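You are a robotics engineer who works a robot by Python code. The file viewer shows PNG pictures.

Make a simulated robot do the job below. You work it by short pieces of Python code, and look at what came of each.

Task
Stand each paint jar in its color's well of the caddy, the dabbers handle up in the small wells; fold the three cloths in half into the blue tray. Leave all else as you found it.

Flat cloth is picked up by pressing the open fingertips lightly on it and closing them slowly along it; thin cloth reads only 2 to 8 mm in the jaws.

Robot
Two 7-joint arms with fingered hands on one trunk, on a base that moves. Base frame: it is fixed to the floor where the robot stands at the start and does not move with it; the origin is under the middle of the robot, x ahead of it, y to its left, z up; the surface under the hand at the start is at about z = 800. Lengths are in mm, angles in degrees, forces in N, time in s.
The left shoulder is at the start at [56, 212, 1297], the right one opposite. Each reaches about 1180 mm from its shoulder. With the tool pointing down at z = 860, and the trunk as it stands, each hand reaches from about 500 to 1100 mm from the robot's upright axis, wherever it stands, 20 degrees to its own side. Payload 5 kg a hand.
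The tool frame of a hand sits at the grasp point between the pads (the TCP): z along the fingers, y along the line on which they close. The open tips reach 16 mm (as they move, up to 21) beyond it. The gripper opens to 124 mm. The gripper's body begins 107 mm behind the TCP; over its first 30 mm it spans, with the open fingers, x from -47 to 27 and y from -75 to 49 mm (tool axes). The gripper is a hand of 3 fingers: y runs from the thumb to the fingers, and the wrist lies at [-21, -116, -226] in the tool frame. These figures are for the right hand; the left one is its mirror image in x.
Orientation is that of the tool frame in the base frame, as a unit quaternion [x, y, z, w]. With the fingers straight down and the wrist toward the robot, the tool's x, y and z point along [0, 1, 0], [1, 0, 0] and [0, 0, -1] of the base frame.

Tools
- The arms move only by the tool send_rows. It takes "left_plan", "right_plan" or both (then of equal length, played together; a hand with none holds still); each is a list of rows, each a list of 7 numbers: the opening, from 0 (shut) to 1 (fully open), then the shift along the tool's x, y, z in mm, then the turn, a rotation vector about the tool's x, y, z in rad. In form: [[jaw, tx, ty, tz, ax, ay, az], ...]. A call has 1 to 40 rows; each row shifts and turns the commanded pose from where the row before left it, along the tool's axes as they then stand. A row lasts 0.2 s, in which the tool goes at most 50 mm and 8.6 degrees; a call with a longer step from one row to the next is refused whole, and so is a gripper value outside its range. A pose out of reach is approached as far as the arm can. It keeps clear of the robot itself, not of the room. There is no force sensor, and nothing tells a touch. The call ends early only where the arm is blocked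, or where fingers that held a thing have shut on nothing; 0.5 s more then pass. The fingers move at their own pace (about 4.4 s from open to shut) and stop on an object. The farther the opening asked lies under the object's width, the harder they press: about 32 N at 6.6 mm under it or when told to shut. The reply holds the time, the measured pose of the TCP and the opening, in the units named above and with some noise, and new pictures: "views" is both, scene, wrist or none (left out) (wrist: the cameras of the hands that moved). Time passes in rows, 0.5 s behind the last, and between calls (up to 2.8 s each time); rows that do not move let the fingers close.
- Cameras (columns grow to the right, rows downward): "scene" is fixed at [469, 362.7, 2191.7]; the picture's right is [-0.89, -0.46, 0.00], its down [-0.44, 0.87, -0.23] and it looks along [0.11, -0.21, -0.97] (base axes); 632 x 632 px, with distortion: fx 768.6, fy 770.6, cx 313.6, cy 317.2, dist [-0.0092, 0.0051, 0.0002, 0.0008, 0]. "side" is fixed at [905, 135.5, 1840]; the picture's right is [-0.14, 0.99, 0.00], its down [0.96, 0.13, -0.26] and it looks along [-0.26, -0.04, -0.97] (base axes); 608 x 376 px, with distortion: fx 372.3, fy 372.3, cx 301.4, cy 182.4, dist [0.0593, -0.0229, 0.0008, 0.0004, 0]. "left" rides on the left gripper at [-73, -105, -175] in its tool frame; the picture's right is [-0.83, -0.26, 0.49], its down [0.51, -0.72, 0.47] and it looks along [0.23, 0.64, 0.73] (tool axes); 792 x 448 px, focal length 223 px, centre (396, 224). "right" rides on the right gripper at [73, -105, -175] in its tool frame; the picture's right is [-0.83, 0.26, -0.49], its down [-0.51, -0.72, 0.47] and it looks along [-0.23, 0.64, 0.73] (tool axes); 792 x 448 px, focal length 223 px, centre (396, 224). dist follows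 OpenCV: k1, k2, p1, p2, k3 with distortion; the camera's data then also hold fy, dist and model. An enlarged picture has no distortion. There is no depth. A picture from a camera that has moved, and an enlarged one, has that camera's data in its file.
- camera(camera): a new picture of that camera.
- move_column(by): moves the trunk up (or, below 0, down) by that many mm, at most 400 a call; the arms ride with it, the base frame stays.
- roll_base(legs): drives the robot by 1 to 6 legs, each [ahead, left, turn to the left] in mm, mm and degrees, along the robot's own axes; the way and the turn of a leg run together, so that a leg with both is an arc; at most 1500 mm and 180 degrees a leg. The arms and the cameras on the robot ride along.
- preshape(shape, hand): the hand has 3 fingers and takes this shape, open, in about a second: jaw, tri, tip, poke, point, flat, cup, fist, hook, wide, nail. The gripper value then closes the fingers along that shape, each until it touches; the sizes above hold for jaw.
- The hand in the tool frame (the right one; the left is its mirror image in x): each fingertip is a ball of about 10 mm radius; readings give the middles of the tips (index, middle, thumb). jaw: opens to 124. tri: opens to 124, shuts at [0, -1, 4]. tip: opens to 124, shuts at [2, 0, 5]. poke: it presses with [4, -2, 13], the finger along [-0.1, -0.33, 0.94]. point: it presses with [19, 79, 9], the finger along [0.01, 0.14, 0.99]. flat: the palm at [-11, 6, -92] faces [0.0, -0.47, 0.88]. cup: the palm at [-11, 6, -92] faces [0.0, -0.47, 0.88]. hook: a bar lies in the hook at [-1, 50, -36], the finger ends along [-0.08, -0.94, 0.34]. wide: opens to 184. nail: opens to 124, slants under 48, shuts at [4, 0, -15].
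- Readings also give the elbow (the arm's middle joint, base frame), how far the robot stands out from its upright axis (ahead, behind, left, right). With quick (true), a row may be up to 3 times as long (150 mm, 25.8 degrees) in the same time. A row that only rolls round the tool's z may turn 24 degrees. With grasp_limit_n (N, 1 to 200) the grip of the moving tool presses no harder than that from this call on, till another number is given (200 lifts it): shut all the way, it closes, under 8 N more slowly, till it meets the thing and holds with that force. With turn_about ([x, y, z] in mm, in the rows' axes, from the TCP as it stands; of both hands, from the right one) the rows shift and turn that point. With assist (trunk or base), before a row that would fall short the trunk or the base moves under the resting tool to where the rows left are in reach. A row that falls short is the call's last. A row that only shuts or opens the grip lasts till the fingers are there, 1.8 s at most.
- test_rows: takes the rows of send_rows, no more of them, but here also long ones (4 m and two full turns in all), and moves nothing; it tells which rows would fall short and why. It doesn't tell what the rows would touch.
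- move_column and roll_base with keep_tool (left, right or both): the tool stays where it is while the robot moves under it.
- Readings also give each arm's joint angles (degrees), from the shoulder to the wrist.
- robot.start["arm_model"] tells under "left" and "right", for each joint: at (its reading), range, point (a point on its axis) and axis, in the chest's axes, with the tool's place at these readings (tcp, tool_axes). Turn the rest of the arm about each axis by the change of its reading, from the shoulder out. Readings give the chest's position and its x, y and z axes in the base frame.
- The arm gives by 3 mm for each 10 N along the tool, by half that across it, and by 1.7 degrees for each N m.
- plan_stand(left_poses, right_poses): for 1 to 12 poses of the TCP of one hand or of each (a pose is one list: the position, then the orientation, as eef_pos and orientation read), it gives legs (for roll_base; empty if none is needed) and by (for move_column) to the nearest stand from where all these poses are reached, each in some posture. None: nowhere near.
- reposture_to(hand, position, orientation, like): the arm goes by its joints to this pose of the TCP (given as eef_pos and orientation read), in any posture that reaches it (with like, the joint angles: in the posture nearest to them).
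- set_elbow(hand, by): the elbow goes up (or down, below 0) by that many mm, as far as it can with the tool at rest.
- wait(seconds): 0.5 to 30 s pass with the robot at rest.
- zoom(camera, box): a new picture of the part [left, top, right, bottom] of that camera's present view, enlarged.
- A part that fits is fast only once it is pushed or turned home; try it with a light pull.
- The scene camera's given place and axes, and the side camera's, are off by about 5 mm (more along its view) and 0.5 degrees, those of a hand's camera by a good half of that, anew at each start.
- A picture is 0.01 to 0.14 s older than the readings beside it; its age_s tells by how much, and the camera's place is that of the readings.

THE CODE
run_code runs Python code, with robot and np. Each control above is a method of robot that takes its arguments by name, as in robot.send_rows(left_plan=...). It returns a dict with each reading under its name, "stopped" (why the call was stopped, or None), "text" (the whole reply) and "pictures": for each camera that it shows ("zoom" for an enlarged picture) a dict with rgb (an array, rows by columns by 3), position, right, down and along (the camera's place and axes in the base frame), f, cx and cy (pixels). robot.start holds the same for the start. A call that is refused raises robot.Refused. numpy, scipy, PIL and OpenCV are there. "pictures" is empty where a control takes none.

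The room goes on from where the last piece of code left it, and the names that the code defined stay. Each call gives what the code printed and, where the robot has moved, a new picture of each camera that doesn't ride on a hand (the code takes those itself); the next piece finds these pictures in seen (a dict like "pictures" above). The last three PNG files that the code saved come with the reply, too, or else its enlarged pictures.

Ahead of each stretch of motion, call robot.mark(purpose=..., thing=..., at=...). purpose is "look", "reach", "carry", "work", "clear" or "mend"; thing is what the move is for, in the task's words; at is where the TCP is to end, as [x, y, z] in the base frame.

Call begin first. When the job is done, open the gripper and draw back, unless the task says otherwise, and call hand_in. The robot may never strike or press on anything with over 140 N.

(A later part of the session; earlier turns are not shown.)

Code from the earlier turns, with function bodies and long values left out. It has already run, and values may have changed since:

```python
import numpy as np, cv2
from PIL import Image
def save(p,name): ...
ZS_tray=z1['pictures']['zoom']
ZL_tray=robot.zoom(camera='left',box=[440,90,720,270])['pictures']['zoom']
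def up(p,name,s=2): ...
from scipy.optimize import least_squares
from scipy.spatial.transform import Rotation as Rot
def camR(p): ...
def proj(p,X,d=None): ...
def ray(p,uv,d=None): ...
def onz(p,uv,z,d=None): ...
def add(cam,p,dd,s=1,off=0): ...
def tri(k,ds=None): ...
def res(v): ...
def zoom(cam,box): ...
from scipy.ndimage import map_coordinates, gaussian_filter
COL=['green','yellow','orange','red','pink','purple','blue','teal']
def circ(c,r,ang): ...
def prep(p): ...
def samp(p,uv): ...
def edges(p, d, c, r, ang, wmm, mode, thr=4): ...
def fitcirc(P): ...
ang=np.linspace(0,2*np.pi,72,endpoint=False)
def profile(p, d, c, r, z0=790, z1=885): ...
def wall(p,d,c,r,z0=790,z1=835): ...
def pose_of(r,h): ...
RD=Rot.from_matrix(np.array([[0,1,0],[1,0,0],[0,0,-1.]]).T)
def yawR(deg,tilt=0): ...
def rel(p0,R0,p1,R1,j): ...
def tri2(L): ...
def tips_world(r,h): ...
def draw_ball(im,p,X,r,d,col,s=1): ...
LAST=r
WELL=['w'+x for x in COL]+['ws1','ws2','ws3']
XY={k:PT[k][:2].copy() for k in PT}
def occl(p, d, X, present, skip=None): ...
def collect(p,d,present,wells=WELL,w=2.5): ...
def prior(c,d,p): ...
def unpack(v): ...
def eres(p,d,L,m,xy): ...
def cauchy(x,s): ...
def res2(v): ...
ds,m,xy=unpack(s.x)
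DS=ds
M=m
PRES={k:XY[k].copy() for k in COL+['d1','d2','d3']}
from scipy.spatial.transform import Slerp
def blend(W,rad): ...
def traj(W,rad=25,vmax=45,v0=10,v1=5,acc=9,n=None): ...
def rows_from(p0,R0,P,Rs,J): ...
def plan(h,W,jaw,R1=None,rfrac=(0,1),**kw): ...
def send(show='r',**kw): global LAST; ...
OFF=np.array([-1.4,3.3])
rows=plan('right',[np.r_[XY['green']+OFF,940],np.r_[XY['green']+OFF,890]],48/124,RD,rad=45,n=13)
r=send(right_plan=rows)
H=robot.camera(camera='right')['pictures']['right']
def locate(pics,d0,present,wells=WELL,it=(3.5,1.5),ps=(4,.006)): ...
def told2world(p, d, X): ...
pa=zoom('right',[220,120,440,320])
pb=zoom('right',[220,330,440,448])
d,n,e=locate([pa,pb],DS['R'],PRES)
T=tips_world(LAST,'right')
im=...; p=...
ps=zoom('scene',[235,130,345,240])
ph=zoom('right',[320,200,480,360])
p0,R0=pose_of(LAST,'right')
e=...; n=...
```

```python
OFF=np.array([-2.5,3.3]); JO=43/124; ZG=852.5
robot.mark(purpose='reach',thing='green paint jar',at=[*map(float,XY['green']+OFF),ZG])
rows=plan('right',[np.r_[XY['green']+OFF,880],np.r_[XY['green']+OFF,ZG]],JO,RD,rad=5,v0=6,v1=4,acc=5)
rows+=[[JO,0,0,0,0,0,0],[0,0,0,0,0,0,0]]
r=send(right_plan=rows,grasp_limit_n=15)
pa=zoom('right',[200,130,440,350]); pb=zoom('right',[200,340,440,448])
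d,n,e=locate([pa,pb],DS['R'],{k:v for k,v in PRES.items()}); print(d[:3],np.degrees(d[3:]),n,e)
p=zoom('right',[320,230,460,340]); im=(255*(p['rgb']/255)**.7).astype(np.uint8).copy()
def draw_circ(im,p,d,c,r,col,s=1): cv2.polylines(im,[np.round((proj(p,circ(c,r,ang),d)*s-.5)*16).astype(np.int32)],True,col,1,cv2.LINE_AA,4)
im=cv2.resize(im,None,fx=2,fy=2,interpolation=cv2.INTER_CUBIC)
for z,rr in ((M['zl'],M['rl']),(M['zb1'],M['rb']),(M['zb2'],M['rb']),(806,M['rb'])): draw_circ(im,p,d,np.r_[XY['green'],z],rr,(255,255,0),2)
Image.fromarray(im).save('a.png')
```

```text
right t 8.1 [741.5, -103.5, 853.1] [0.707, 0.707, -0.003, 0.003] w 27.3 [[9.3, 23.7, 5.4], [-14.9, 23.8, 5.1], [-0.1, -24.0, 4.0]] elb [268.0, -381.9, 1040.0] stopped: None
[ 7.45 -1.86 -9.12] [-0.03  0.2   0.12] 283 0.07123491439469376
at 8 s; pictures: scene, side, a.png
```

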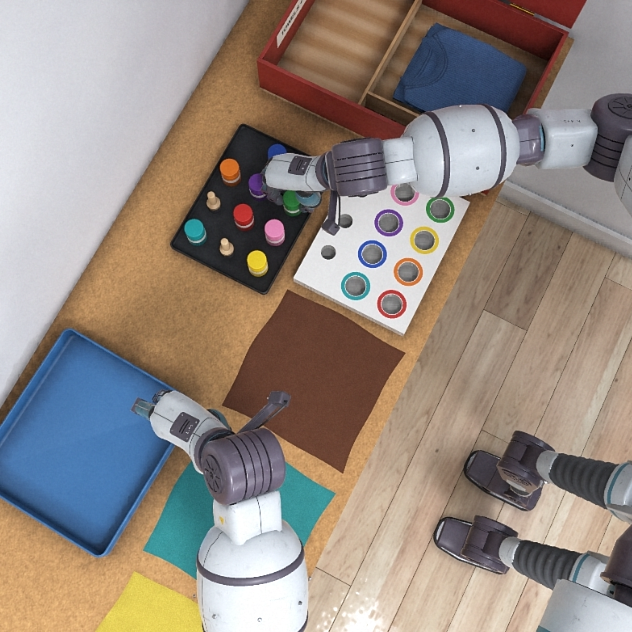

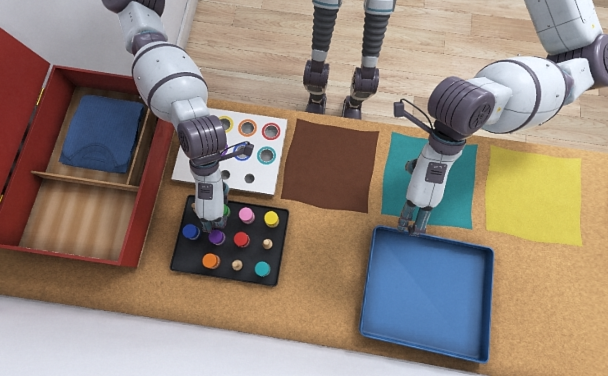

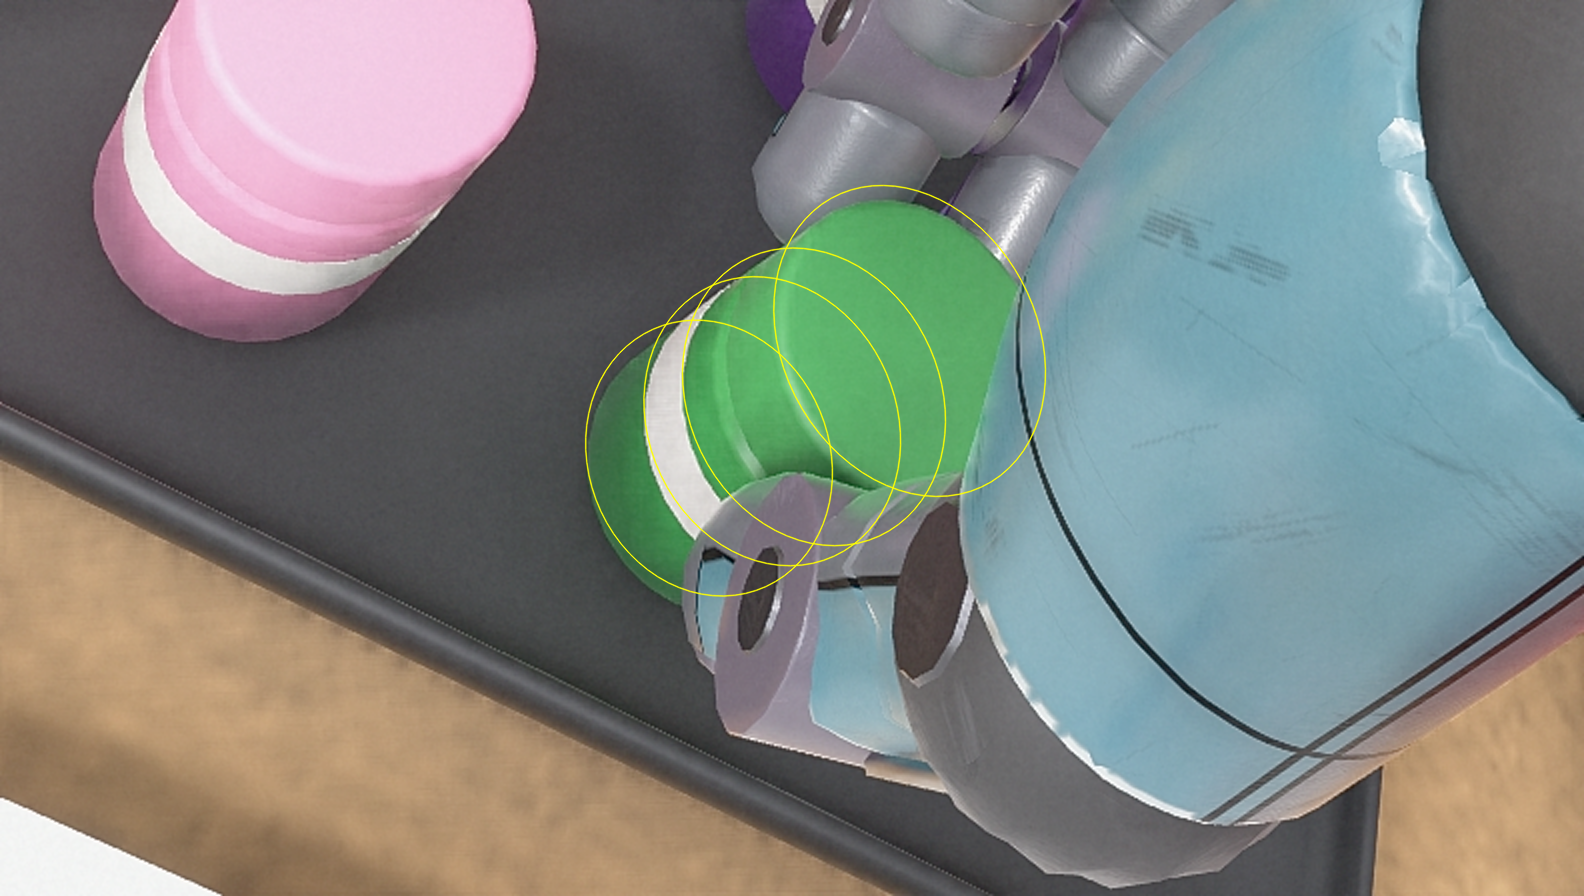

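```python
ZB=806.0
def vcam(p,d,c,tilt):
    # the picture's camera as seen in the frame of a thing whose foot is at c, tilted by rotvec (tx,ty)
    R=camR(p)@Rot.from_rotvec(d[3:]).as_matrix().T; C=np.array(p['position'])+d[:3]
    Q=Rot.from_rotvec([tilt[0],tilt[1],0]).as_matrix(); R=R@Q; prep(p)
    q=dict(p); q['position']=Q.T@(C-c); q['right'],q['down'],q['along']=R; return q
def edges2(q,z,r,A,w,hue,kind):
    # kind: 'out' jar colour inside, other outside ; 'b1' colour inside, white outside ; 'b2' white inside, colour outside
    H,W=q['rgb'].shape[:2]; out=[]; c=np.array([0,0,z])
    u0=proj(q,circ(c,r,A)); u1=proj(q,circ(c,r+1,A)); ut=proj(q,circ(c,r,A+.01))-u0
    for i in range(len(A)):
        t=ut[i]/np.linalg.norm(ut[i]); n=np.array([t[1],-t[0]]); sc=n@(u1[i]-u0[i])
        if sc<0:n=-n;sc=-sc
        ww=max(w*sc,3.5)+2; s=np.arange(-ww,ww+.01,.25); uv=u0[i]+s[:,None]*n
        if uv.min()<2 or uv[:,0].max()>W-2 or uv[:,1].max()>H-2: continue
        I=(samp(q,uv)+samp(q,uv+t)+samp(q,uv-t))/3
        ch=I-I.mean(1,keepdims=True); f=ch@hue; cosv=f/(np.linalg.norm(ch,axis=1)+1e-6)
        if kind=='out': ff=-f
        elif kind=='b1': ff=I.min(1)-f
        elif kind=='b2': ff=f-I.min(1)
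        g=np.gradient(gaussian_filter(ff,2))*4; j=np.argmax(g[9:-9])+9
        if g[j]<2 or j in (9,len(g)-10): continue
        ji,jo=(j-9,j+9) if kind!='b2' else (j+9,j-9)
        if cosv[ji]<.85 or f[ji]<12: continue
        if kind!='out' and (I[jo].min()<I[ji].min()+15): continue
        dj=(g[j-1]-g[j+1])/(2*(g[j-1]-2*g[j]+g[j+1])-1e-9)
        out.append(u0[i]+(s[j]+dj*.25)*n)
    return np.array(out).reshape(-1,2)
def hue_at(q,z=50):
    P=np.vstack([circ([0,0,z],rr,ang[::6]) for rr in (4,8,12)]); I=samp(q,proj(q,P)); ch=I-I.mean(1,keepdims=True)
    return ch
HUE={}
for k in COL:
    q=vcam(ZL_tray,DS['L'],np.r_[XY[k],ZB],(0,0)); h=np.median(hue_at(q),0); HUE[k]=h/np.linalg.norm(h)
JC=[('lid',50.13,17.63,0,1.45,'out'),('b1',28.35,17.96,np.pi,1.2,'b1'),('b2',17.69,17.96,np.pi,1.2,'b2'),('bot',0.3,17.6,np.pi,1.35,'out')]
def jar_edges(q,k,w,model=None):
    C=q['position']; a0=np.arctan2(-C[1],-C[0])
    return [(nm,z,r,edges2(q,z,r,a0+da+np.linspace(-sp,sp,36),w,HUE[k],kind)) for nm,z,r,da,sp,kind in (model or JC)]
for k in ('pink','yellow','red'):
    for p,dd in ((pa,d),(ZL_tray,DS['L']),(ZS_tray,DS['S'])):
        q=vcam(p,dd,np.r_[XY[k],ZB],(0,0)); s=''
        for nm,z,rr,e in jar_edges(q,k,2):
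            if len(e)>5: Q=onz(q,e,z); x=np.hypot(Q[:,0],Q[:,1])-rr; s+=f' {nm} {len(e)} {np.median(x):.2f} ({np.percentile(x,20):.2f},{np.percentile(x,80):.2f})'
        print(k,s)
```

```text
pink  lid 36 -0.01 (-0.08,0.08) b1 30 0.04 (-0.04,0.10) b2 31 -0.01 (-0.05,0.02) bot 36 0.29 (0.20,0.33)
pink  lid 36 0.06 (0.03,0.09) b1 34 0.17 (0.05,0.23) b2 34 0.06 (0.01,0.10) bot 36 0.34 (0.25,0.39)
pink  lid 36 0.04 (0.01,0.11) b1 30 0.08 (0.01,0.11) b2 35 -0.00 (-0.03,0.08) bot 36 0.28 (0.21,0.41)
yellow  lid 36 0.01 (-0.04,0.05) b1 35 -0.03 (-0.08,0.01) b2 35 -0.02 (-0.04,0.01) bot 36 0.17 (0.11,0.25)
yellow  lid 36 -0.04 (-0.07,-0.01) b1 36 -0.05 (-0.16,0.02) b2 36 0.10 (0.07,0.13) bot 36 0.20 (0.14,0.29)
yellow  lid 36 -0.02 (-0.05,0.09) b1 36 -0.08 (-0.18,-0.03) b2 36 -0.01 (-0.09,0.10) bot 36 0.20 (0.11,0.31)
red  lid 36 0.02 (-0.03,0.09) b1 36 0.04 (-0.10,0.08) b2 33 0.01 (-0.05,0.06) bot 13 0.17 (0.05,0.18)
red  lid 36 0.05 (0.01,0.09) b1 36 0.00 (-0.13,0.05) b2 34 0.08 (0.05,0.11) bot 36 0.09 (0.04,0.18)
red  lid 36 0.01 (-0.01,0.03) b1 36 -0.06 (-0.10,-0.01) b2 36 -0.04 (-0.09,-0.01) bot 36 0.13 (0.05,0.24)
at 8 s; pictures: none, as the robot has not moved
```

```python
JC[3]=('bot',0.3,17.85,np.pi,1.35,'out')
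def fit_held(views,k,c0,t0=(0,0),zs=.4,ws=(3,1.5,1),model=None,efun=None):
    v=np.r_[c0,t0].astype(float)
    for w in ws:
        Es=[(efun or jar_edges)(vcam(p,d,v[:3],v[3:]),k,w,model) for p,d in views]
        def rr(x):
            out=[]
            for (p,d),E_ in zip(views,Es):
                q=vcam(p,d,x[:3],x[3:])
                for nm,z,r_,e in E_:
                    if len(e): Q=onz(q,e,z); out.append(np.hypot(Q[:,0],Q[:,1])-r_)
            return np.concatenate(out)
        f=lambda x:np.r_[cauchy(rr(x),max(.15,w/6)),(x[2]-c0[2])/zs,x[3:]/.1]
        v=least_squares(f,v,x_scale=[1,1,1,.02,.02]).x
    return v,[[(nm,len(e)) for nm,z,r_,e in E_] for E_ in Es],np.median(np.abs(rr(v)))
def overlay(p,d,v,model=None,well=None,s=2):
    q=vcam(p,d,v[:3],v[3:]); im=(255*(p['rgb']/255)**.7).astype(np.uint8); im=cv2.resize(im,None,fx=s,fy=s,interpolation=cv2.INTER_CUBIC)
    for nm,z,r_,*_ in (model or JC): draw_circ(im,q,None,[0,0,z],r_,(255,255,0),s)
    if well: draw_circ(im,p,d,np.r_[XY[well],M['zc']],M['rs'] if well[:2]=='ws' else M['ro'],(255,0,255),s)
    return im
def zoom_at(cam,X,half,d=None):
    p=robot.camera(camera=cam)['pictures'][cam]; u=proj(p,X,d)[0]; H,W=p['rgb'].shape[:2]; hw=half*W/H
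    u=np.clip(u,[hw,half],[W-hw,H-half]); return zoom(cam,[u[0]-hw,u[1]-half,u[0]+hw,u[1]+half])
c0=np.r_[XY['green'],ZB]; ph=zoom_at('right',c0+[0,0,25],45,d); ps=zoom_at('scene',c0+[0,0,25],53,DS['S'])
v,n,e=fit_held([(ph,d)],'green',c0); print(v[:3],np.degrees(v[3:]),n,e)
v2,n,e=fit_held([(ph,d),(ps,DS['S'])],'green',c0,zs=3); print(v2[:3],np.degrees(v2[3:]),n,e)
p0,R0=pose_of(LAST,'right'); INH=R0.inv().apply(v[:3]-p0); print('foot in tool',INH)
del PRES['green']
tgt=np.r_[XY['wgreen'],M['zc']+6]-RD.apply(INH)
robot.mark(purpose='carry',thing='green paint jar',at=[float(tgt[0]),float(tgt[1]),853])
rows=plan('right',[p0+[0,0,55],np.r_[tgt[:2],p0[2]+55],tgt],0,RD,rad=[35,25],v0=8)
r=send(right_plan=rows)
H=robot.camera(camera='right')['pictures']['right']; save(H,'a.png')
```

```text
[ 741.86 -107.04  806.04] [-0.34  0.43] [[('lid', 18), ('b1', 21), ('b2', 23), ('bot', 27)]] 0.032787810839533194
[ 741.76 -106.96  806.34] [-0.29  0.27] [[('lid', 18), ('b1', 21), ('b2', 23), ('bot', 27)], [('lid', 13), ('b1', 28), ('b2', 28), ('bot', 31)]] 0.0413013153762094
foot in tool [-3.14  0.36 47.09]
right t 10.9 [486.1, -220.9, 876.2] [0.706, 0.708, -0.001, -0.002] w 27.6 [[9.3, 23.7, 5.4], [-15.9, 22.3, 4.2], [-0.1, -24.0, 4.0]] elb [83.0, -516.2, 1299.0] stopped: None
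at 11 s; pictures: scene, side, a.png
```

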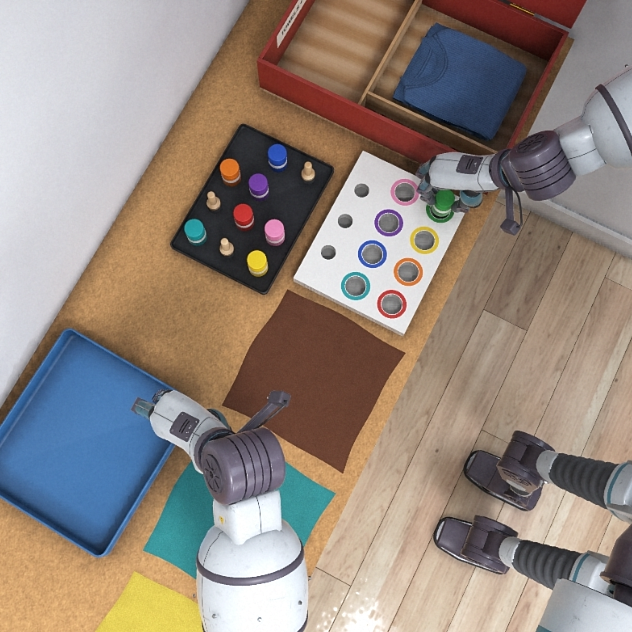

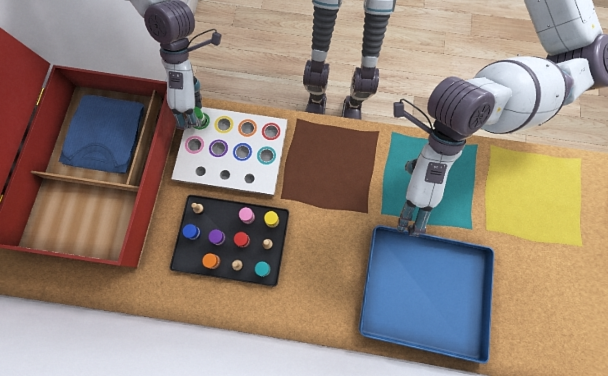

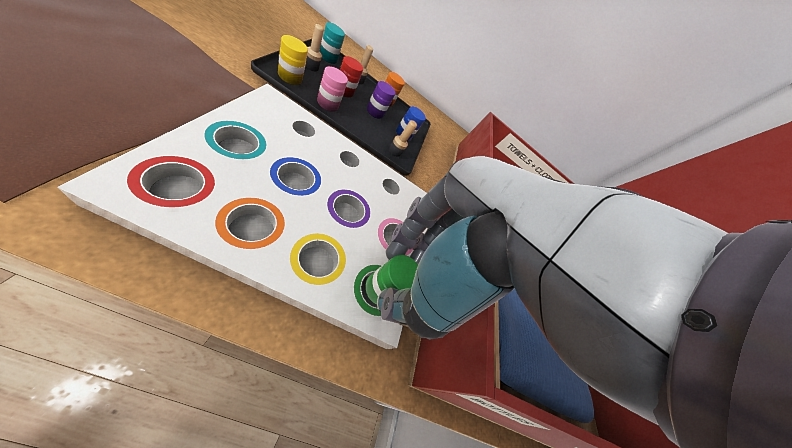

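```python
def cam_fix(h='right',boxes=([120,110,430,330],)):
    pics=[zoom(h,b) for b in boxes]
    return locate(pics,DS['R' if h=='right' else 'L'],PRES,it=(5,2.5,1.2))
def check_hover(k,well,INH,boxes=([150,120,430,330],),model=None,efun=None):
    d,n,e=cam_fix('right',boxes); print('cam',d[:3],np.degrees(d[3:]),n,round(e,3))
    p0,R0=pose_of(LAST,'right'); c0=p0+R0.apply(INH)+d[:3]-DS['R'][:3]
    ph=zoom_at('right',c0+[0,0,20],45,d); ps=zoom_at('scene',c0+[0,0,20],53,DS['S'])
    v,n,e=fit_held([(ph,d)],k,c0,model=model,efun=efun); print('hand only',v[:3]-np.r_[XY[well],M['zc']],np.degrees(v[3:]),n,round(e,3))
    v2,n,e=fit_held([(ph,d),(ps,DS['S'])],k,v[:3],v[3:],zs=2,ws=(1.5,1),model=model,efun=efun); print('both',v2[:3]-np.r_[XY[well],M['zc']],np.degrees(v2[3:]),n,round(e,3))
    a=overlay(ph,d,v2,model,well,1)[:,150:640]; b=cv2.resize(overlay(ps,DS['S'],v2,model,well,1),(448,448),interpolation=cv2.INTER_AREA)
    Image.fromarray(np.hstack([a,b])).save('hov.png')
    return v,v2
v,v2=check_hover('green','wgreen',INH)
def remeasure(k):
    c0=np.r_[PRES[k],ZB]; vs=[(zoom_at('scene',c0+[0,0,25],53,DS['S']),DS['S']),(zoom_at('side',c0+[0,0,25],32,DS['D']),DS['D'])]
    v,n,e=fit_held(vs,k,c0,ws=(5,2,1)); print(k,'moved',v[:3]-c0,np.degrees(v[3:]),n,round(e,3)); return v
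vp=remeasure('purple'); vk=remeasure('pink')
```

```text
cam [ 7.45 -2.76 -8.97] [-0.    0.07 -0.01] 363 0.048
hand only [-0.23 -0.99  5.86] [-0.65  0.59] [[('lid', 18), ('b1', 20), ('b2', 23), ('bot', 27)]] 0.044
both [-0.42 -0.95  6.1 ] [-0.79  0.68] [[('lid', 18), ('b1', 20), ('b2', 22), ('bot', 27)], [('lid', 27), ('b1', 31), ('b2', 34), ('bot', 36)]] 0.05
purple moved [3.55 1.54 0.31] [-0.18 -0.24] [[('lid', 36), ('b1', 36), ('b2', 36), ('bot', 36)], [('lid', 36), ('b1', 36), ('b2', 34), ('bot', 35)]] 0.053
pink moved [0.08 0.06 0.06] [ 0.18 -0.23] [[('lid', 36), ('b1', 36), ('b2', 36), ('bot', 36)], [('lid', 36), ('b1', 23), ('b2', 34), ('bot', 36)]] 0.057
at 11 s; pictures: hov.png
```

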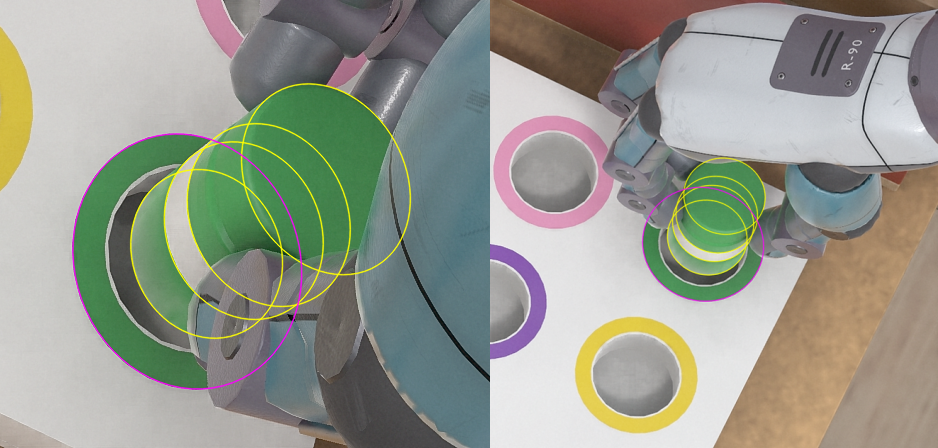

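```python
PRES['purple']=vp[:2].copy(); XY['purple']=vp[:2].copy()
ZF=805.8
def insert_rows(v,well,jaw=0,zf=ZF):
    p0,R0=pose_of(LAST,'right'); e=XY[well]-v[:2]
    # half of the lean over the well's depth is shared out
    e=e-4*np.array([v[4],-v[3]])
    dz=v[2]-zf; gap=v[2]-M['zc']
    zs=[gap*.35,gap*.85]+list(np.linspace(gap*.85,dz-2,4)[1:])+[dz]
    P=[p0+np.r_[e,-z] for z in zs]
    return rows_from(p0,R0,P,[R0]*len(P),[jaw]*len(P))
def check_in(k,well,INH,model=None,efun=None):
    p0,R0=pose_of(LAST,'right'); d,n,e=cam_fix('right',([150,120,430,330],)); c0=p0+R0.apply(INH)+d[:3]-DS['R'][:3]
    ph=zoom_at('right',c0+[0,0,25],45,d); ps=zoom_at('scene',c0+[0,0,25],53,DS['S'])
    mod=model or JC[:2]
    v,n,e=fit_held([(ph,d),(ps,DS['S'])],k,c0,zs=3,model=mod,efun=efun); print('seated',v[:3]-np.r_[XY[well],ZF],np.degrees(v[3:]),n,round(e,3))
    a=overlay(ph,d,v,mod,well,1)[:,150:640]; b=cv2.resize(overlay(ps,DS['S'],v,mod,well,1),(448,448),interpolation=cv2.INTER_AREA)
    Image.fromarray(np.hstack([a,b])).save('in.png'); return v
r=send(right_plan=insert_rows(v2,'wgreen'))
vi=check_in('green','wgreen',INH)
```

```text
right t 12.3 [486.6, -220.8, 853.9] [0.706, 0.708, -0.001, -0.001] w 27.6 [[9.3, 23.7, 5.4], [-15.9, 22.3, 4.2], [-0.1, -24.0, 4.0]] elb [85.1, -516.0, 1278.1] stopped: None
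seated [ 0.4  -1.11  1.63] [-1.21 -0.12] [[('lid', 18), ('b1', 20)], [('lid', 25), ('b1', 31)]] 0.045
at 12 s; pictures: scene, side, in.png
```

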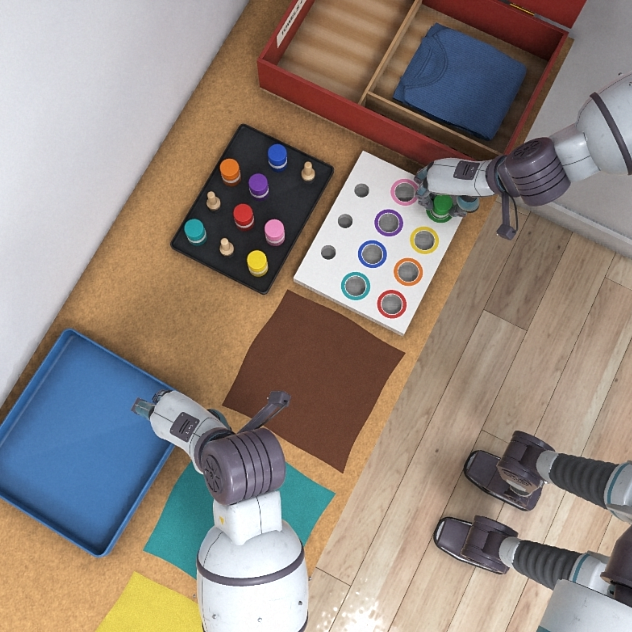

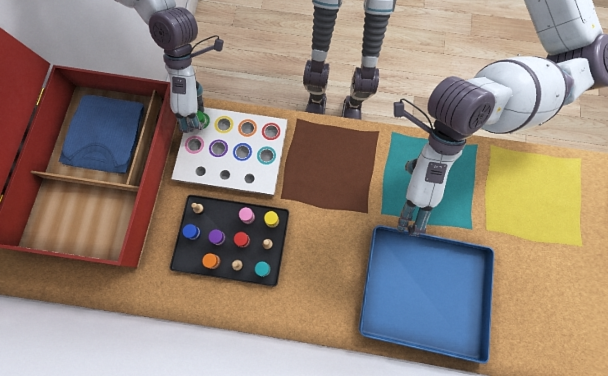

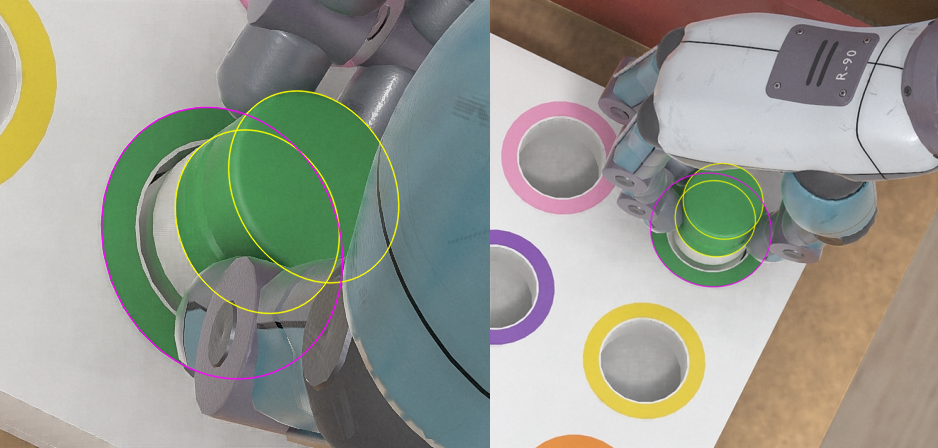

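```python
JG=np.array([-3.1,0.5,0.]); ZG=852.3
def release_and_reach(prev,k,R1,jo=JO,jg=JG,zg=None,zt=905,close=True,jrel=None):
    zg=zg or ZG; jrel=jrel or jo
    p0,R0=pose_of(LAST,'right')
    robot.mark(purpose='clear',thing=prev[0],at=[float(p0[0]),float(p0[1]),float(zt)])
    tgt=np.r_[PRES[k],zg]-R1.apply(jg)
    P,u=traj([p0,np.r_[p0[:2],zt+8],np.r_[tgt[:2],zt+8],tgt],rad=[32,32],v0=9,v1=4,acc=9)
    L=np.r_[0,np.cumsum(np.linalg.norm(np.diff(np.vstack([p0,P]),axis=0),axis=1))]
    a=np.degrees((R0.inv()*R1).magnitude()); nrot=int(np.ceil(a/8))+6
    if len(P)<nrot: P,u=traj([p0,np.r_[p0[:2],zt+8],np.r_[tgt[:2],zt+8],tgt],rad=[32,32],v0=9,v1=4,acc=9,n=nrot)
    hi=np.where(P[:,2]>zt-22)[0]; i0,i1=hi[0]-1,hi[-1]
    sl=Slerp([0,1],Rot.concatenate([R0,R1])); Rs=[sl(float(np.clip((i-i0)/(i1-i0),0,1))) for i in range(len(P))]
    J=[jrel if i<=i0 else jo for i in range(len(P))]
    send(right_plan=[[jrel,0,0,0,0,0,0]]) if False else None
    rows=[[jrel,0,0,0,0,0,0]]+rows_from(p0,R0,P,Rs,J)
    if close: rows+=[[jo,0,0,0,0,0,0],[0,0,0,0,0,0,0]]
    return rows,tgt
def go_next(prevname,k,name,R1,**kw):
    rows,tgt=release_and_reach([prevname],k,R1,**kw)
    t=robot.test_rows(right_plan=rows)
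    if 'every row is in reach' not in t['text']: print(t['text']); return False
    send(right_plan=rows[:1])
    robot.mark(purpose='reach',thing=name,at=[float(x) for x in tgt])
    r=send(right_plan=rows[1:]); print('target',tgt); return not r['stopped']
PRES['green']=XY['wgreen'].copy()
ok=go_next('green paint jar','pink','pink paint jar',yawR(-48))
H=robot.camera(camera='right')['pictures']['right']; save(H,'a.png')
vg=remeasure('green')
```

```text
right t 13.5 [486.6, -220.9, 852.5] [0.706, 0.708, -0.002, -0.002] w 42.8 [[8.7, 32.0, 4.7], [-15.6, 31.2, 4.3], [-1.0, -33.2, 2.9]] elb [84.9, -516.1, 1277.0] stopped: None
right t 18.1 [747.2, -36.5, 852.0] [0.934, 0.357, 0.0, -0.001] w 27.6 [[8.5, 23.5, 4.5], [-16.0, 21.2, 4.2], [-0.2, -26.3, 3.5]] elb [396.1, -323.0, 1118.1] stopped: None
target [746.7  -35.83 852.3 ]
green moved [-0.37  3.76 -0.07] [7.37 1.54] [[('lid', 14), ('b1', 24), ('b2', 0), ('bot', 20)], [('lid', 0), ('b1', 0), ('b2', 0), ('bot', 0)]] 0.109
at 18 s; pictures: scene, side, a.png
```

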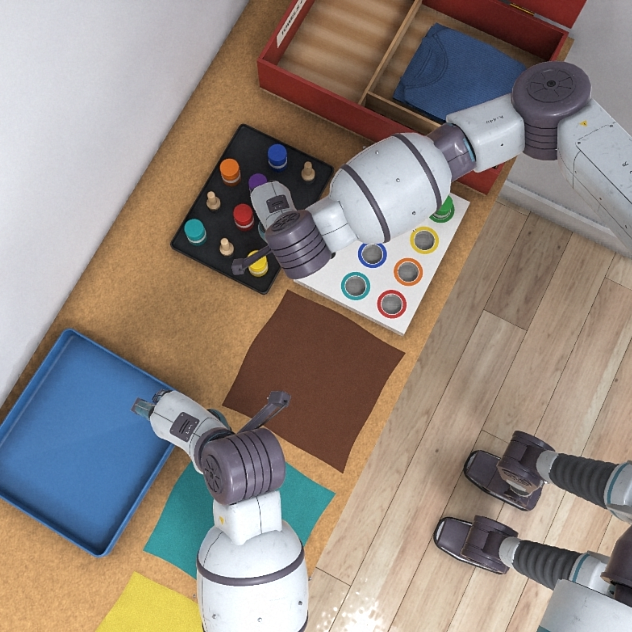

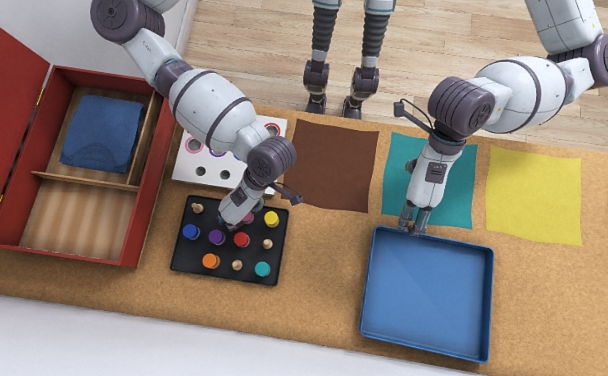

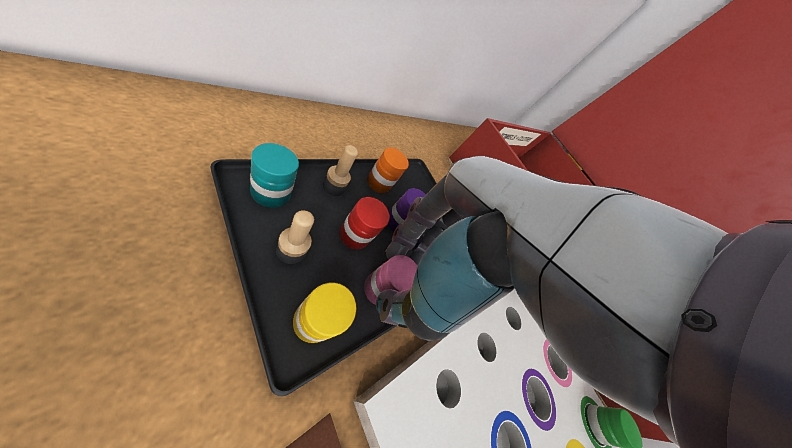

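```python
def dcam(h='right'):
    p0,R0=pose_of(LAST,h); Q=R0*RD.inv(); d=DS['R' if h=='right' else 'L']; return np.r_[Q.apply(d[:3]),Q.apply(d[3:])]
def in_hand(k,model=None,efun=None,jg=JG,zg=None):
    d=dcam(); p0,R0=pose_of(LAST,'right'); c0=np.r_[(p0+R0.apply(jg))[:2],ZB]
    ph=zoom_at('right',c0+[0,0,25],45,d); v,n,e=fit_held([(ph,d)],k,c0,ws=(4,2,1),model=model,efun=efun)
    INH=R0.inv().apply(v[:3]-p0); print('held',k,'foot in tool',INH,'tilt',np.degrees(v[3:]),n,round(e,3))
    Image.fromarray(overlay(ph,d,v,model,None,1)[:,150:640]).save('held.png')
    return INH,Rot.from_rotvec([v[3],v[4],0])
def carry(k,name,well,INH,lift=50,via=None,R1=RD,gap=6,bias=(0,0.5)):
    p0,R0=pose_of(LAST,'right'); PRES.pop(k,None)
    tgt=np.r_[XY[well]+bias,M['zc']+gap]-R1.apply(INH); zt=p0[2]+lift
    W=[p0,np.r_[p0[:2],zt]]+([np.r_[v,zt] for v in via] if via else [])+[np.r_[tgt[:2],zt],tgt]
    rad=[min(35,lift*.5)]+[40]*(len(W)-4)+[min(25,(zt-tgt[2])*.6)]
    a=np.degrees((R0.inv()*R1).magnitude())
    P,u=traj(W,rad=rad,v0=8,v1=4,n=int(np.ceil(a/8))+5)
    hi=np.where(P[:,2]>zt-16)[0]; i0,i1=hi[0]-1,hi[-1]
    sl=Slerp([0,1],Rot.concatenate([R0,R1])); Rs=[sl(float(np.clip((i-i0)/(i1-i0),0,1))) for i in range(len(P))]
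    rows=rows_from(p0,R0,P,Rs,[0]*len(P))
    t=robot.test_rows(right_plan=rows)
    if 'every row is in reach' not in t['text']: print(t['text']); return False
    robot.mark(purpose='carry',thing=name,at=[float(tgt[0]),float(tgt[1]),float(tgt[2]-gap-18)])
    r=send(right_plan=rows); return not r['stopped']
INH,TL=in_hand('pink')
ok=carry('pink','pink paint jar','wpink',INH)
v,v2=check_hover('pink','wpink',INH)
```

```text
held pink foot in tool [-2.46 -1.03 46.24] tilt [0.05 0.51] [[('lid', 20), ('b1', 20), ('b2', 23), ('bot', 27)]] 0.036
right t 21.0 [562.3, -223.3, 875.1] [0.708, 0.706, 0.001, -0.001] w 27.0 [[8.9, 21.3, 4.3], [-15.0, 20.9, 4.9], [0.5, -24.9, 2.9]] elb [127.8, -510.1, 1257.0] stopped: None
cam [ 7.41 -2.54 -9.41] [-0.04  0.12 -0.01] 328 0.053
hand only [ 0.21 -0.72  4.86] [-0.58 -0.17] [[('lid', 19), ('b1', 21), ('b2', 23), ('bot', 28)]] 0.053
both [ 0.4  -0.78  4.37] [-0.62 -0.02] [[('lid', 19), ('b1', 22), ('b2', 23), ('bot', 28)], [('lid', 36), ('b1', 32), ('b2', 36), ('bot', 36)]] 0.067
at 21 s; pictures: scene, side, held.png, hov.png
```

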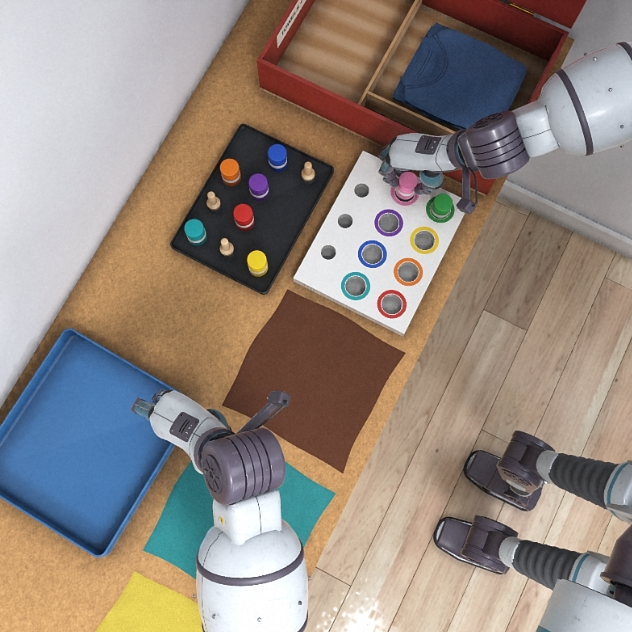

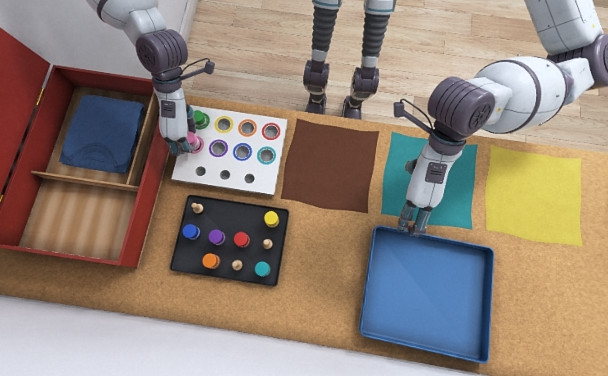

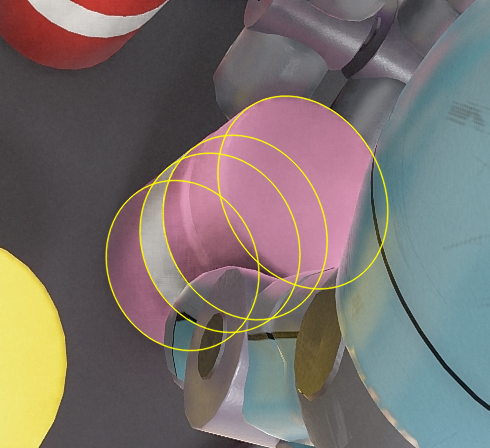

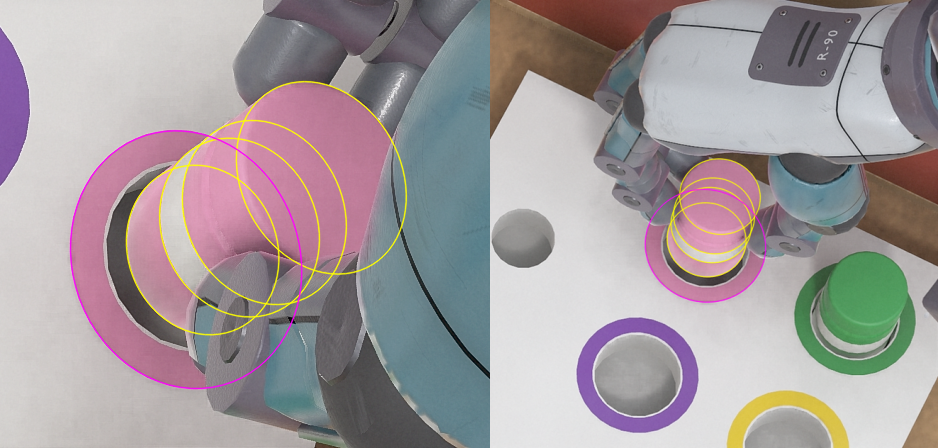

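```python
r=send(right_plan=insert_rows(v2,'wpink'))
vi=check_in('pink','wpink',INH)
def placed(k,well,model=None,efun=None):
    c0=np.r_[XY[well],ZF]; vs=[(zoom_at('scene',c0+[0,0,25],53,DS['S']),DS['S']),(zoom_at('side',c0+[0,0,25],32,DS['D']),DS['D'])]
    v,n,e=fit_held(vs,k,c0,zs=3,ws=(2,1),model=model or JC[:2],efun=efun); print(k,'in well',v[:3]-c0,np.degrees(v[3:]),n,round(e,3)); return v
placed('green','wgreen');vy=remeasure('yellow');vr=remeasure('red')
```

```text
right t 22.6 [562.4, -222.1, 853.7] [0.708, 0.706, 0.001, -0.001] w 27.0 [[8.9, 21.3, 4.3], [-15.6, 20.5, 4.6], [0.5, -24.9, 2.9]] elb [134.0, -507.8, 1249.0] stopped: None
seated [0.19 0.24 1.69] [-0.29 -0.56] [[('lid', 19), ('b1', 22)], [('lid', 36), ('b1', 31)]] 0.042
green in well [ 0.42 -0.99  1.02] [-0.63 -0.52] [[('lid', 35), ('b1', 36)], [('lid', 18), ('b1', 26)]] 0.032
yellow moved [0.15 0.17 0.31] [ 0.2  -0.24] [[('lid', 36), ('b1', 36), ('b2', 36), ('bot', 36)], [('lid', 36), ('b1', 35), ('b2', 34), ('bot', 33)]] 0.048
red moved [0.08 0.06 0.31] [ 0.05 -0.22] [[('lid', 36), ('b1', 36), ('b2', 36), ('bot', 36)], [('lid', 36), ('b1', 34), ('b2', 35), ('bot', 33)]] 0.043
at 23 s; pictures: scene, side, in.png
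```

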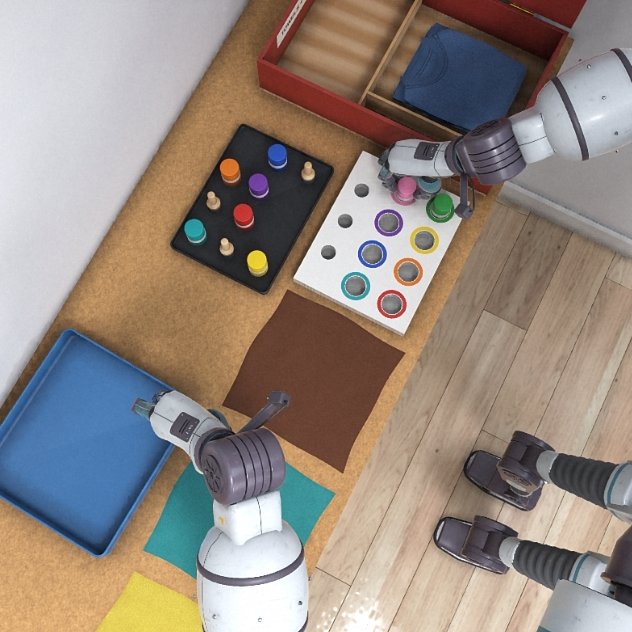

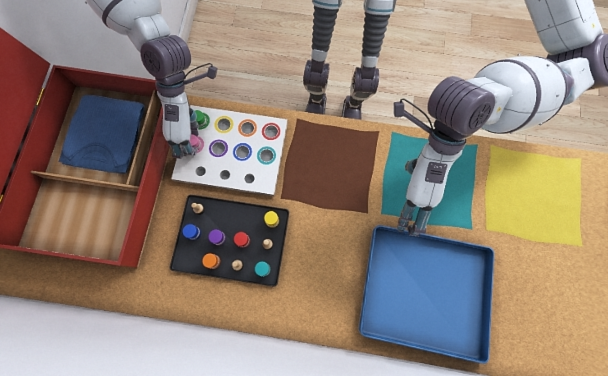

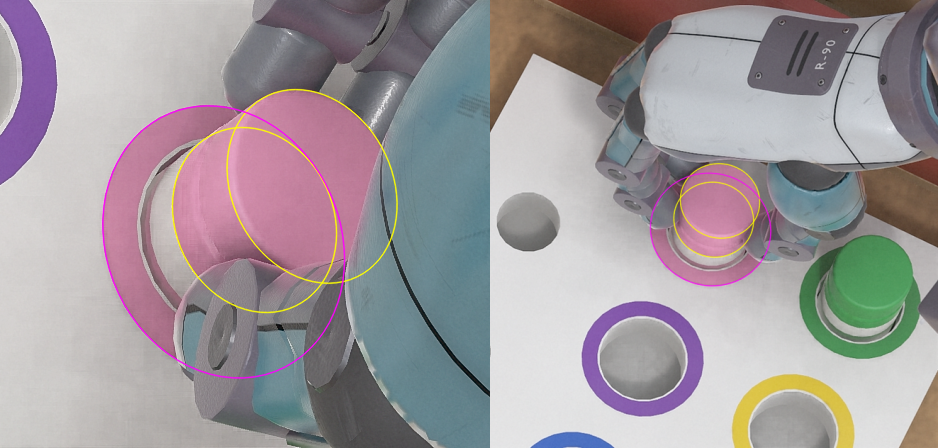

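```python
ZF=806.6
PRES['pink']=XY['wpink'].copy()
def fetch(prev,k,yaw,lift,via=None,**kw):
    ok=go_next(prev+' paint jar',k,k+' paint jar',yawR(yaw),**kw)
    if not ok or not 24<LAST['right_width']<33: print('check grip'); return None
    INH,TL=in_hand(k)
    if np.degrees(TL.magnitude())>3 or np.abs(INH-[-3,0,46.5]).max()>4: print('odd grip'); return None
    if not carry(k,k+' paint jar','w'+k,INH,lift=lift,via=via,bias=(0,1.0)): return None
    v,v2=check_hover(k,'w'+k,INH); return INH,v,v2
INH,v,v2=fetch('pink','yellow',-38,50)
```

```text
right t 23.9 [562.3, -222.5, 852.7] [0.708, 0.706, 0.0, 0.0] w 44.5 [[9.2, 30.8, 5.9], [-16.1, 30.3, 5.2], [-0.4, -32.7, 3.3]] elb [135.1, -508.1, 1249.0] stopped: None
right t 28.6 [746.4, 32.7, 851.3] [0.898, 0.439, 0.001, 0.001] w 27.0 [[8.0, 22.2, 4.6], [-16.4, 20.5, 6.3], [0.2, -25.6, 3.4]] elb [418.9, -294.0, 1119.0] stopped: None
target [746.85  32.43 852.3 ]
held yellow foot in tool [-2.38 -1.72 45.53] tilt [0.25 0.  ] [[('lid', 18), ('b1', 21), ('b2', 23), ('bot', 28)]] 0.039
right t 31.6 [489.4, -152.4, 875.1] [0.705, 0.709, 0.001, -0.001] w 27.6 [[8.9, 22.2, 5.2], [-15.8, 21.1, 4.2], [0.2, -25.6, 3.4]] elb [124.9, -510.0, 1250.8] stopped: None
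cam [ 7.38 -2.49 -9.35] [-0.05  0.06 -0.01] 325 0.064
hand only [ 1.01 -1.26  5.81] [-0.31 -0.07] [[('lid', 18), ('b1', 21), ('b2', 23), ('bot', 27)]] 0.043
both [ 1.   -1.34  5.6 ] [-0.34  0.19] [[('lid', 20), ('b1', 21), ('b2', 23), ('bot', 27)], [('lid', 18), ('b1', 33), ('b2', 34), ('bot', 36)]] 0.053
at 32 s; pictures: scene, side, held.png, hov.png
```

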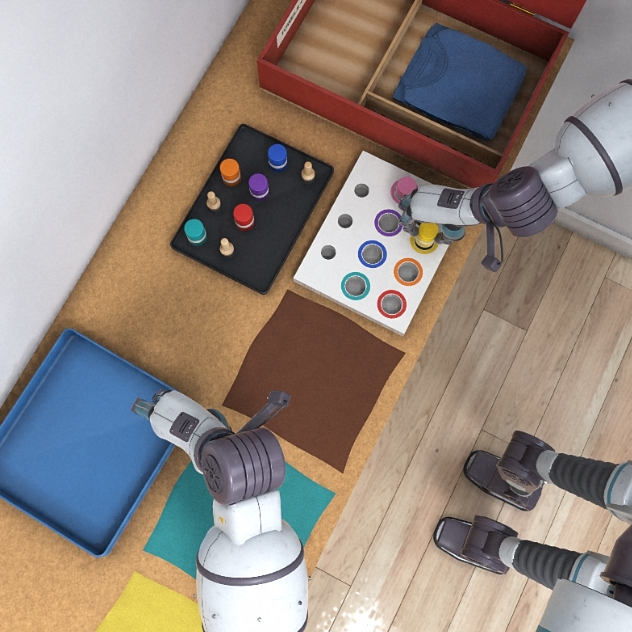

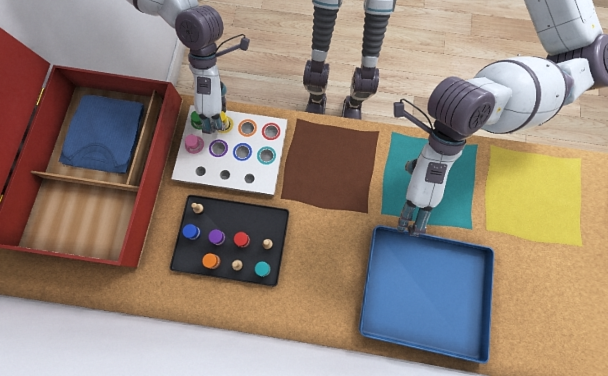

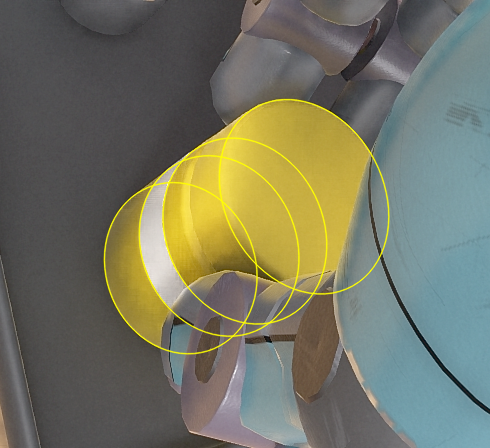

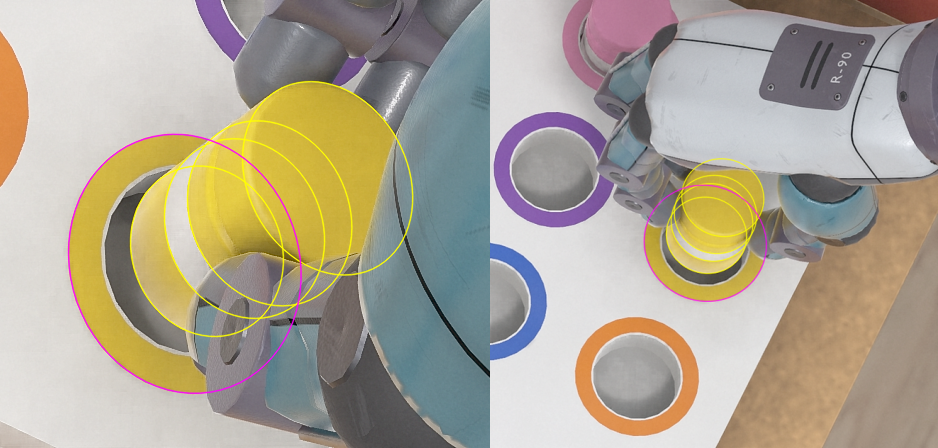

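```python
r=send(right_plan=insert_rows(v2,'wyellow',zf=ZF))
vi=check_in('yellow','wyellow',INH)
for k in ('red','purple','blue'): _=remeasure(k)
```

```text
right t 33.1 [489.0, -151.1, 853.2] [0.706, 0.708, 0.001, -0.001] w 27.6 [[8.9, 22.2, 5.2], [-15.8, 21.1, 4.2], [0.2, -25.6, 3.4]] elb [132.0, -507.9, 1240.9] stopped: None
seated [ 0.87 -0.19  0.73] [-1.   -0.33] [[('lid', 19), ('b1', 21)], [('lid', 17), ('b1', 32)]] 0.035
red moved [0.09 0.07 0.3 ] [ 0.07 -0.23] [[('lid', 36), ('b1', 36), ('b2', 36), ('bot', 36)], [('lid', 36), ('b1', 34), ('b2', 35), ('bot', 33)]] 0.044
purple moved [0.01 0.   0.27] [-0.16 -0.23] [[('lid', 36), ('b1', 36), ('b2', 36), ('bot', 36)], [('lid', 36), ('b1', 36), ('b2', 34), ('bot', 35)]] 0.048
blue moved [-0.   -0.17  0.26] [-0.17 -0.24] [[('lid', 36), ('b1', 36), ('b2', 36), ('bot', 36)], [('lid', 36), ('b1', 36), ('b2', 36), ('bot', 36)]] 0.054
at 33 s; pictures: scene, side, in.png
```

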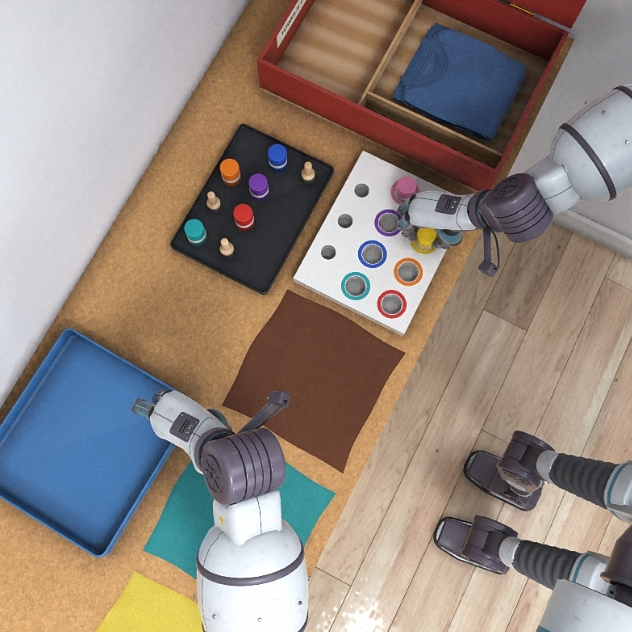

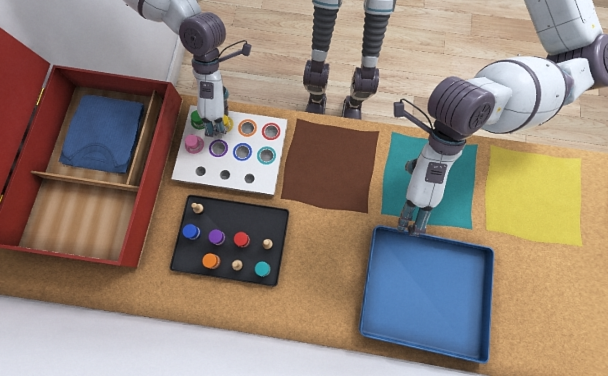

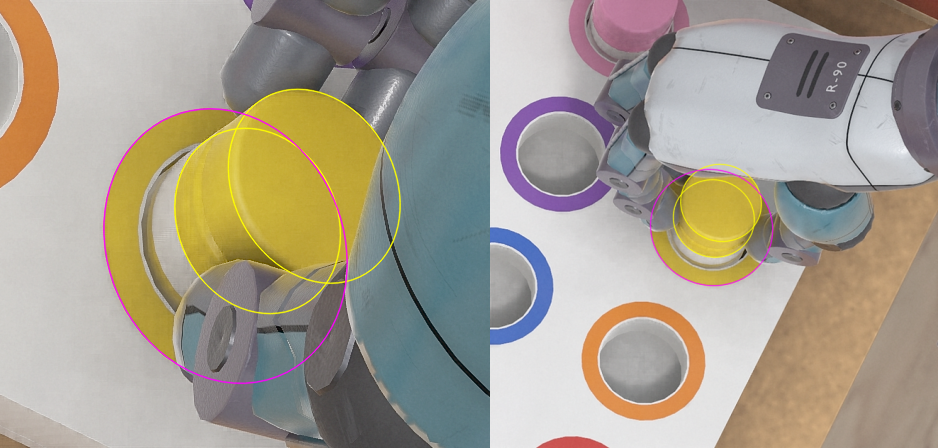

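```python
PRES['yellow']=XY['wyellow'].copy(); JG=np.array([-2.9,0.0,0.])
INH,v,v2=fetch('yellow','purple',-50,52,jg=JG)
```

```text
right t 34.5 [489.1, -151.2, 853.4] [0.706, 0.708, 0.001, -0.001] w 43.8 [[9.0, 29.7, 4.7], [-15.3, 30.3, 3.7], [-0.3, -33.7, 3.4]] elb [132.0, -507.9, 1240.9] stopped: None
right t 39.6 [815.6, -104.5, 851.1] [0.94, 0.341, -0.001, 0.004] w 28.3 [[7.5, 22.3, 5.5], [-16.5, 20.1, 3.4], [0.1, -27.9, 3.0]] elb [404.9, -327.0, 1141.2] stopped: None
target [ 815.82 -103.4   852.3 ]
held purple foot in tool [-0.96 -2.18 45.47] tilt [ 0.3  -0.67] [[('lid', 19), ('b1', 23), ('b2', 25), ('bot', 28)]] 0.041
right t 42.7 [564.7, -154.0, 875.5] [0.707, 0.707, 0.002, 0.0] w 26.1 [[9.2, 22.1, 5.0], [-16.5, 20.1, 3.4], [0.6, -25.7, 3.1]] elb [173.0, -498.1, 1231.0] stopped: None
cam [ 7.09 -2.58 -9.11] [-0.02  0.12 -0.01] 298 0.059
hand only [ 0.47 -0.18  5.84] [0.47 0.34] [[('lid', 19), ('b1', 22), ('b2', 24), ('bot', 29)]] 0.052
both [ 0.37 -0.23  5.84] [0.39 0.51] [[('lid', 19), ('b1', 22), ('b2', 24), ('bot', 29)], [('lid', 33), ('b1', 34), ('b2', 36), ('bot', 36)]] 0.057
at 43 s; pictures: scene, side, held.png, hov.png
```

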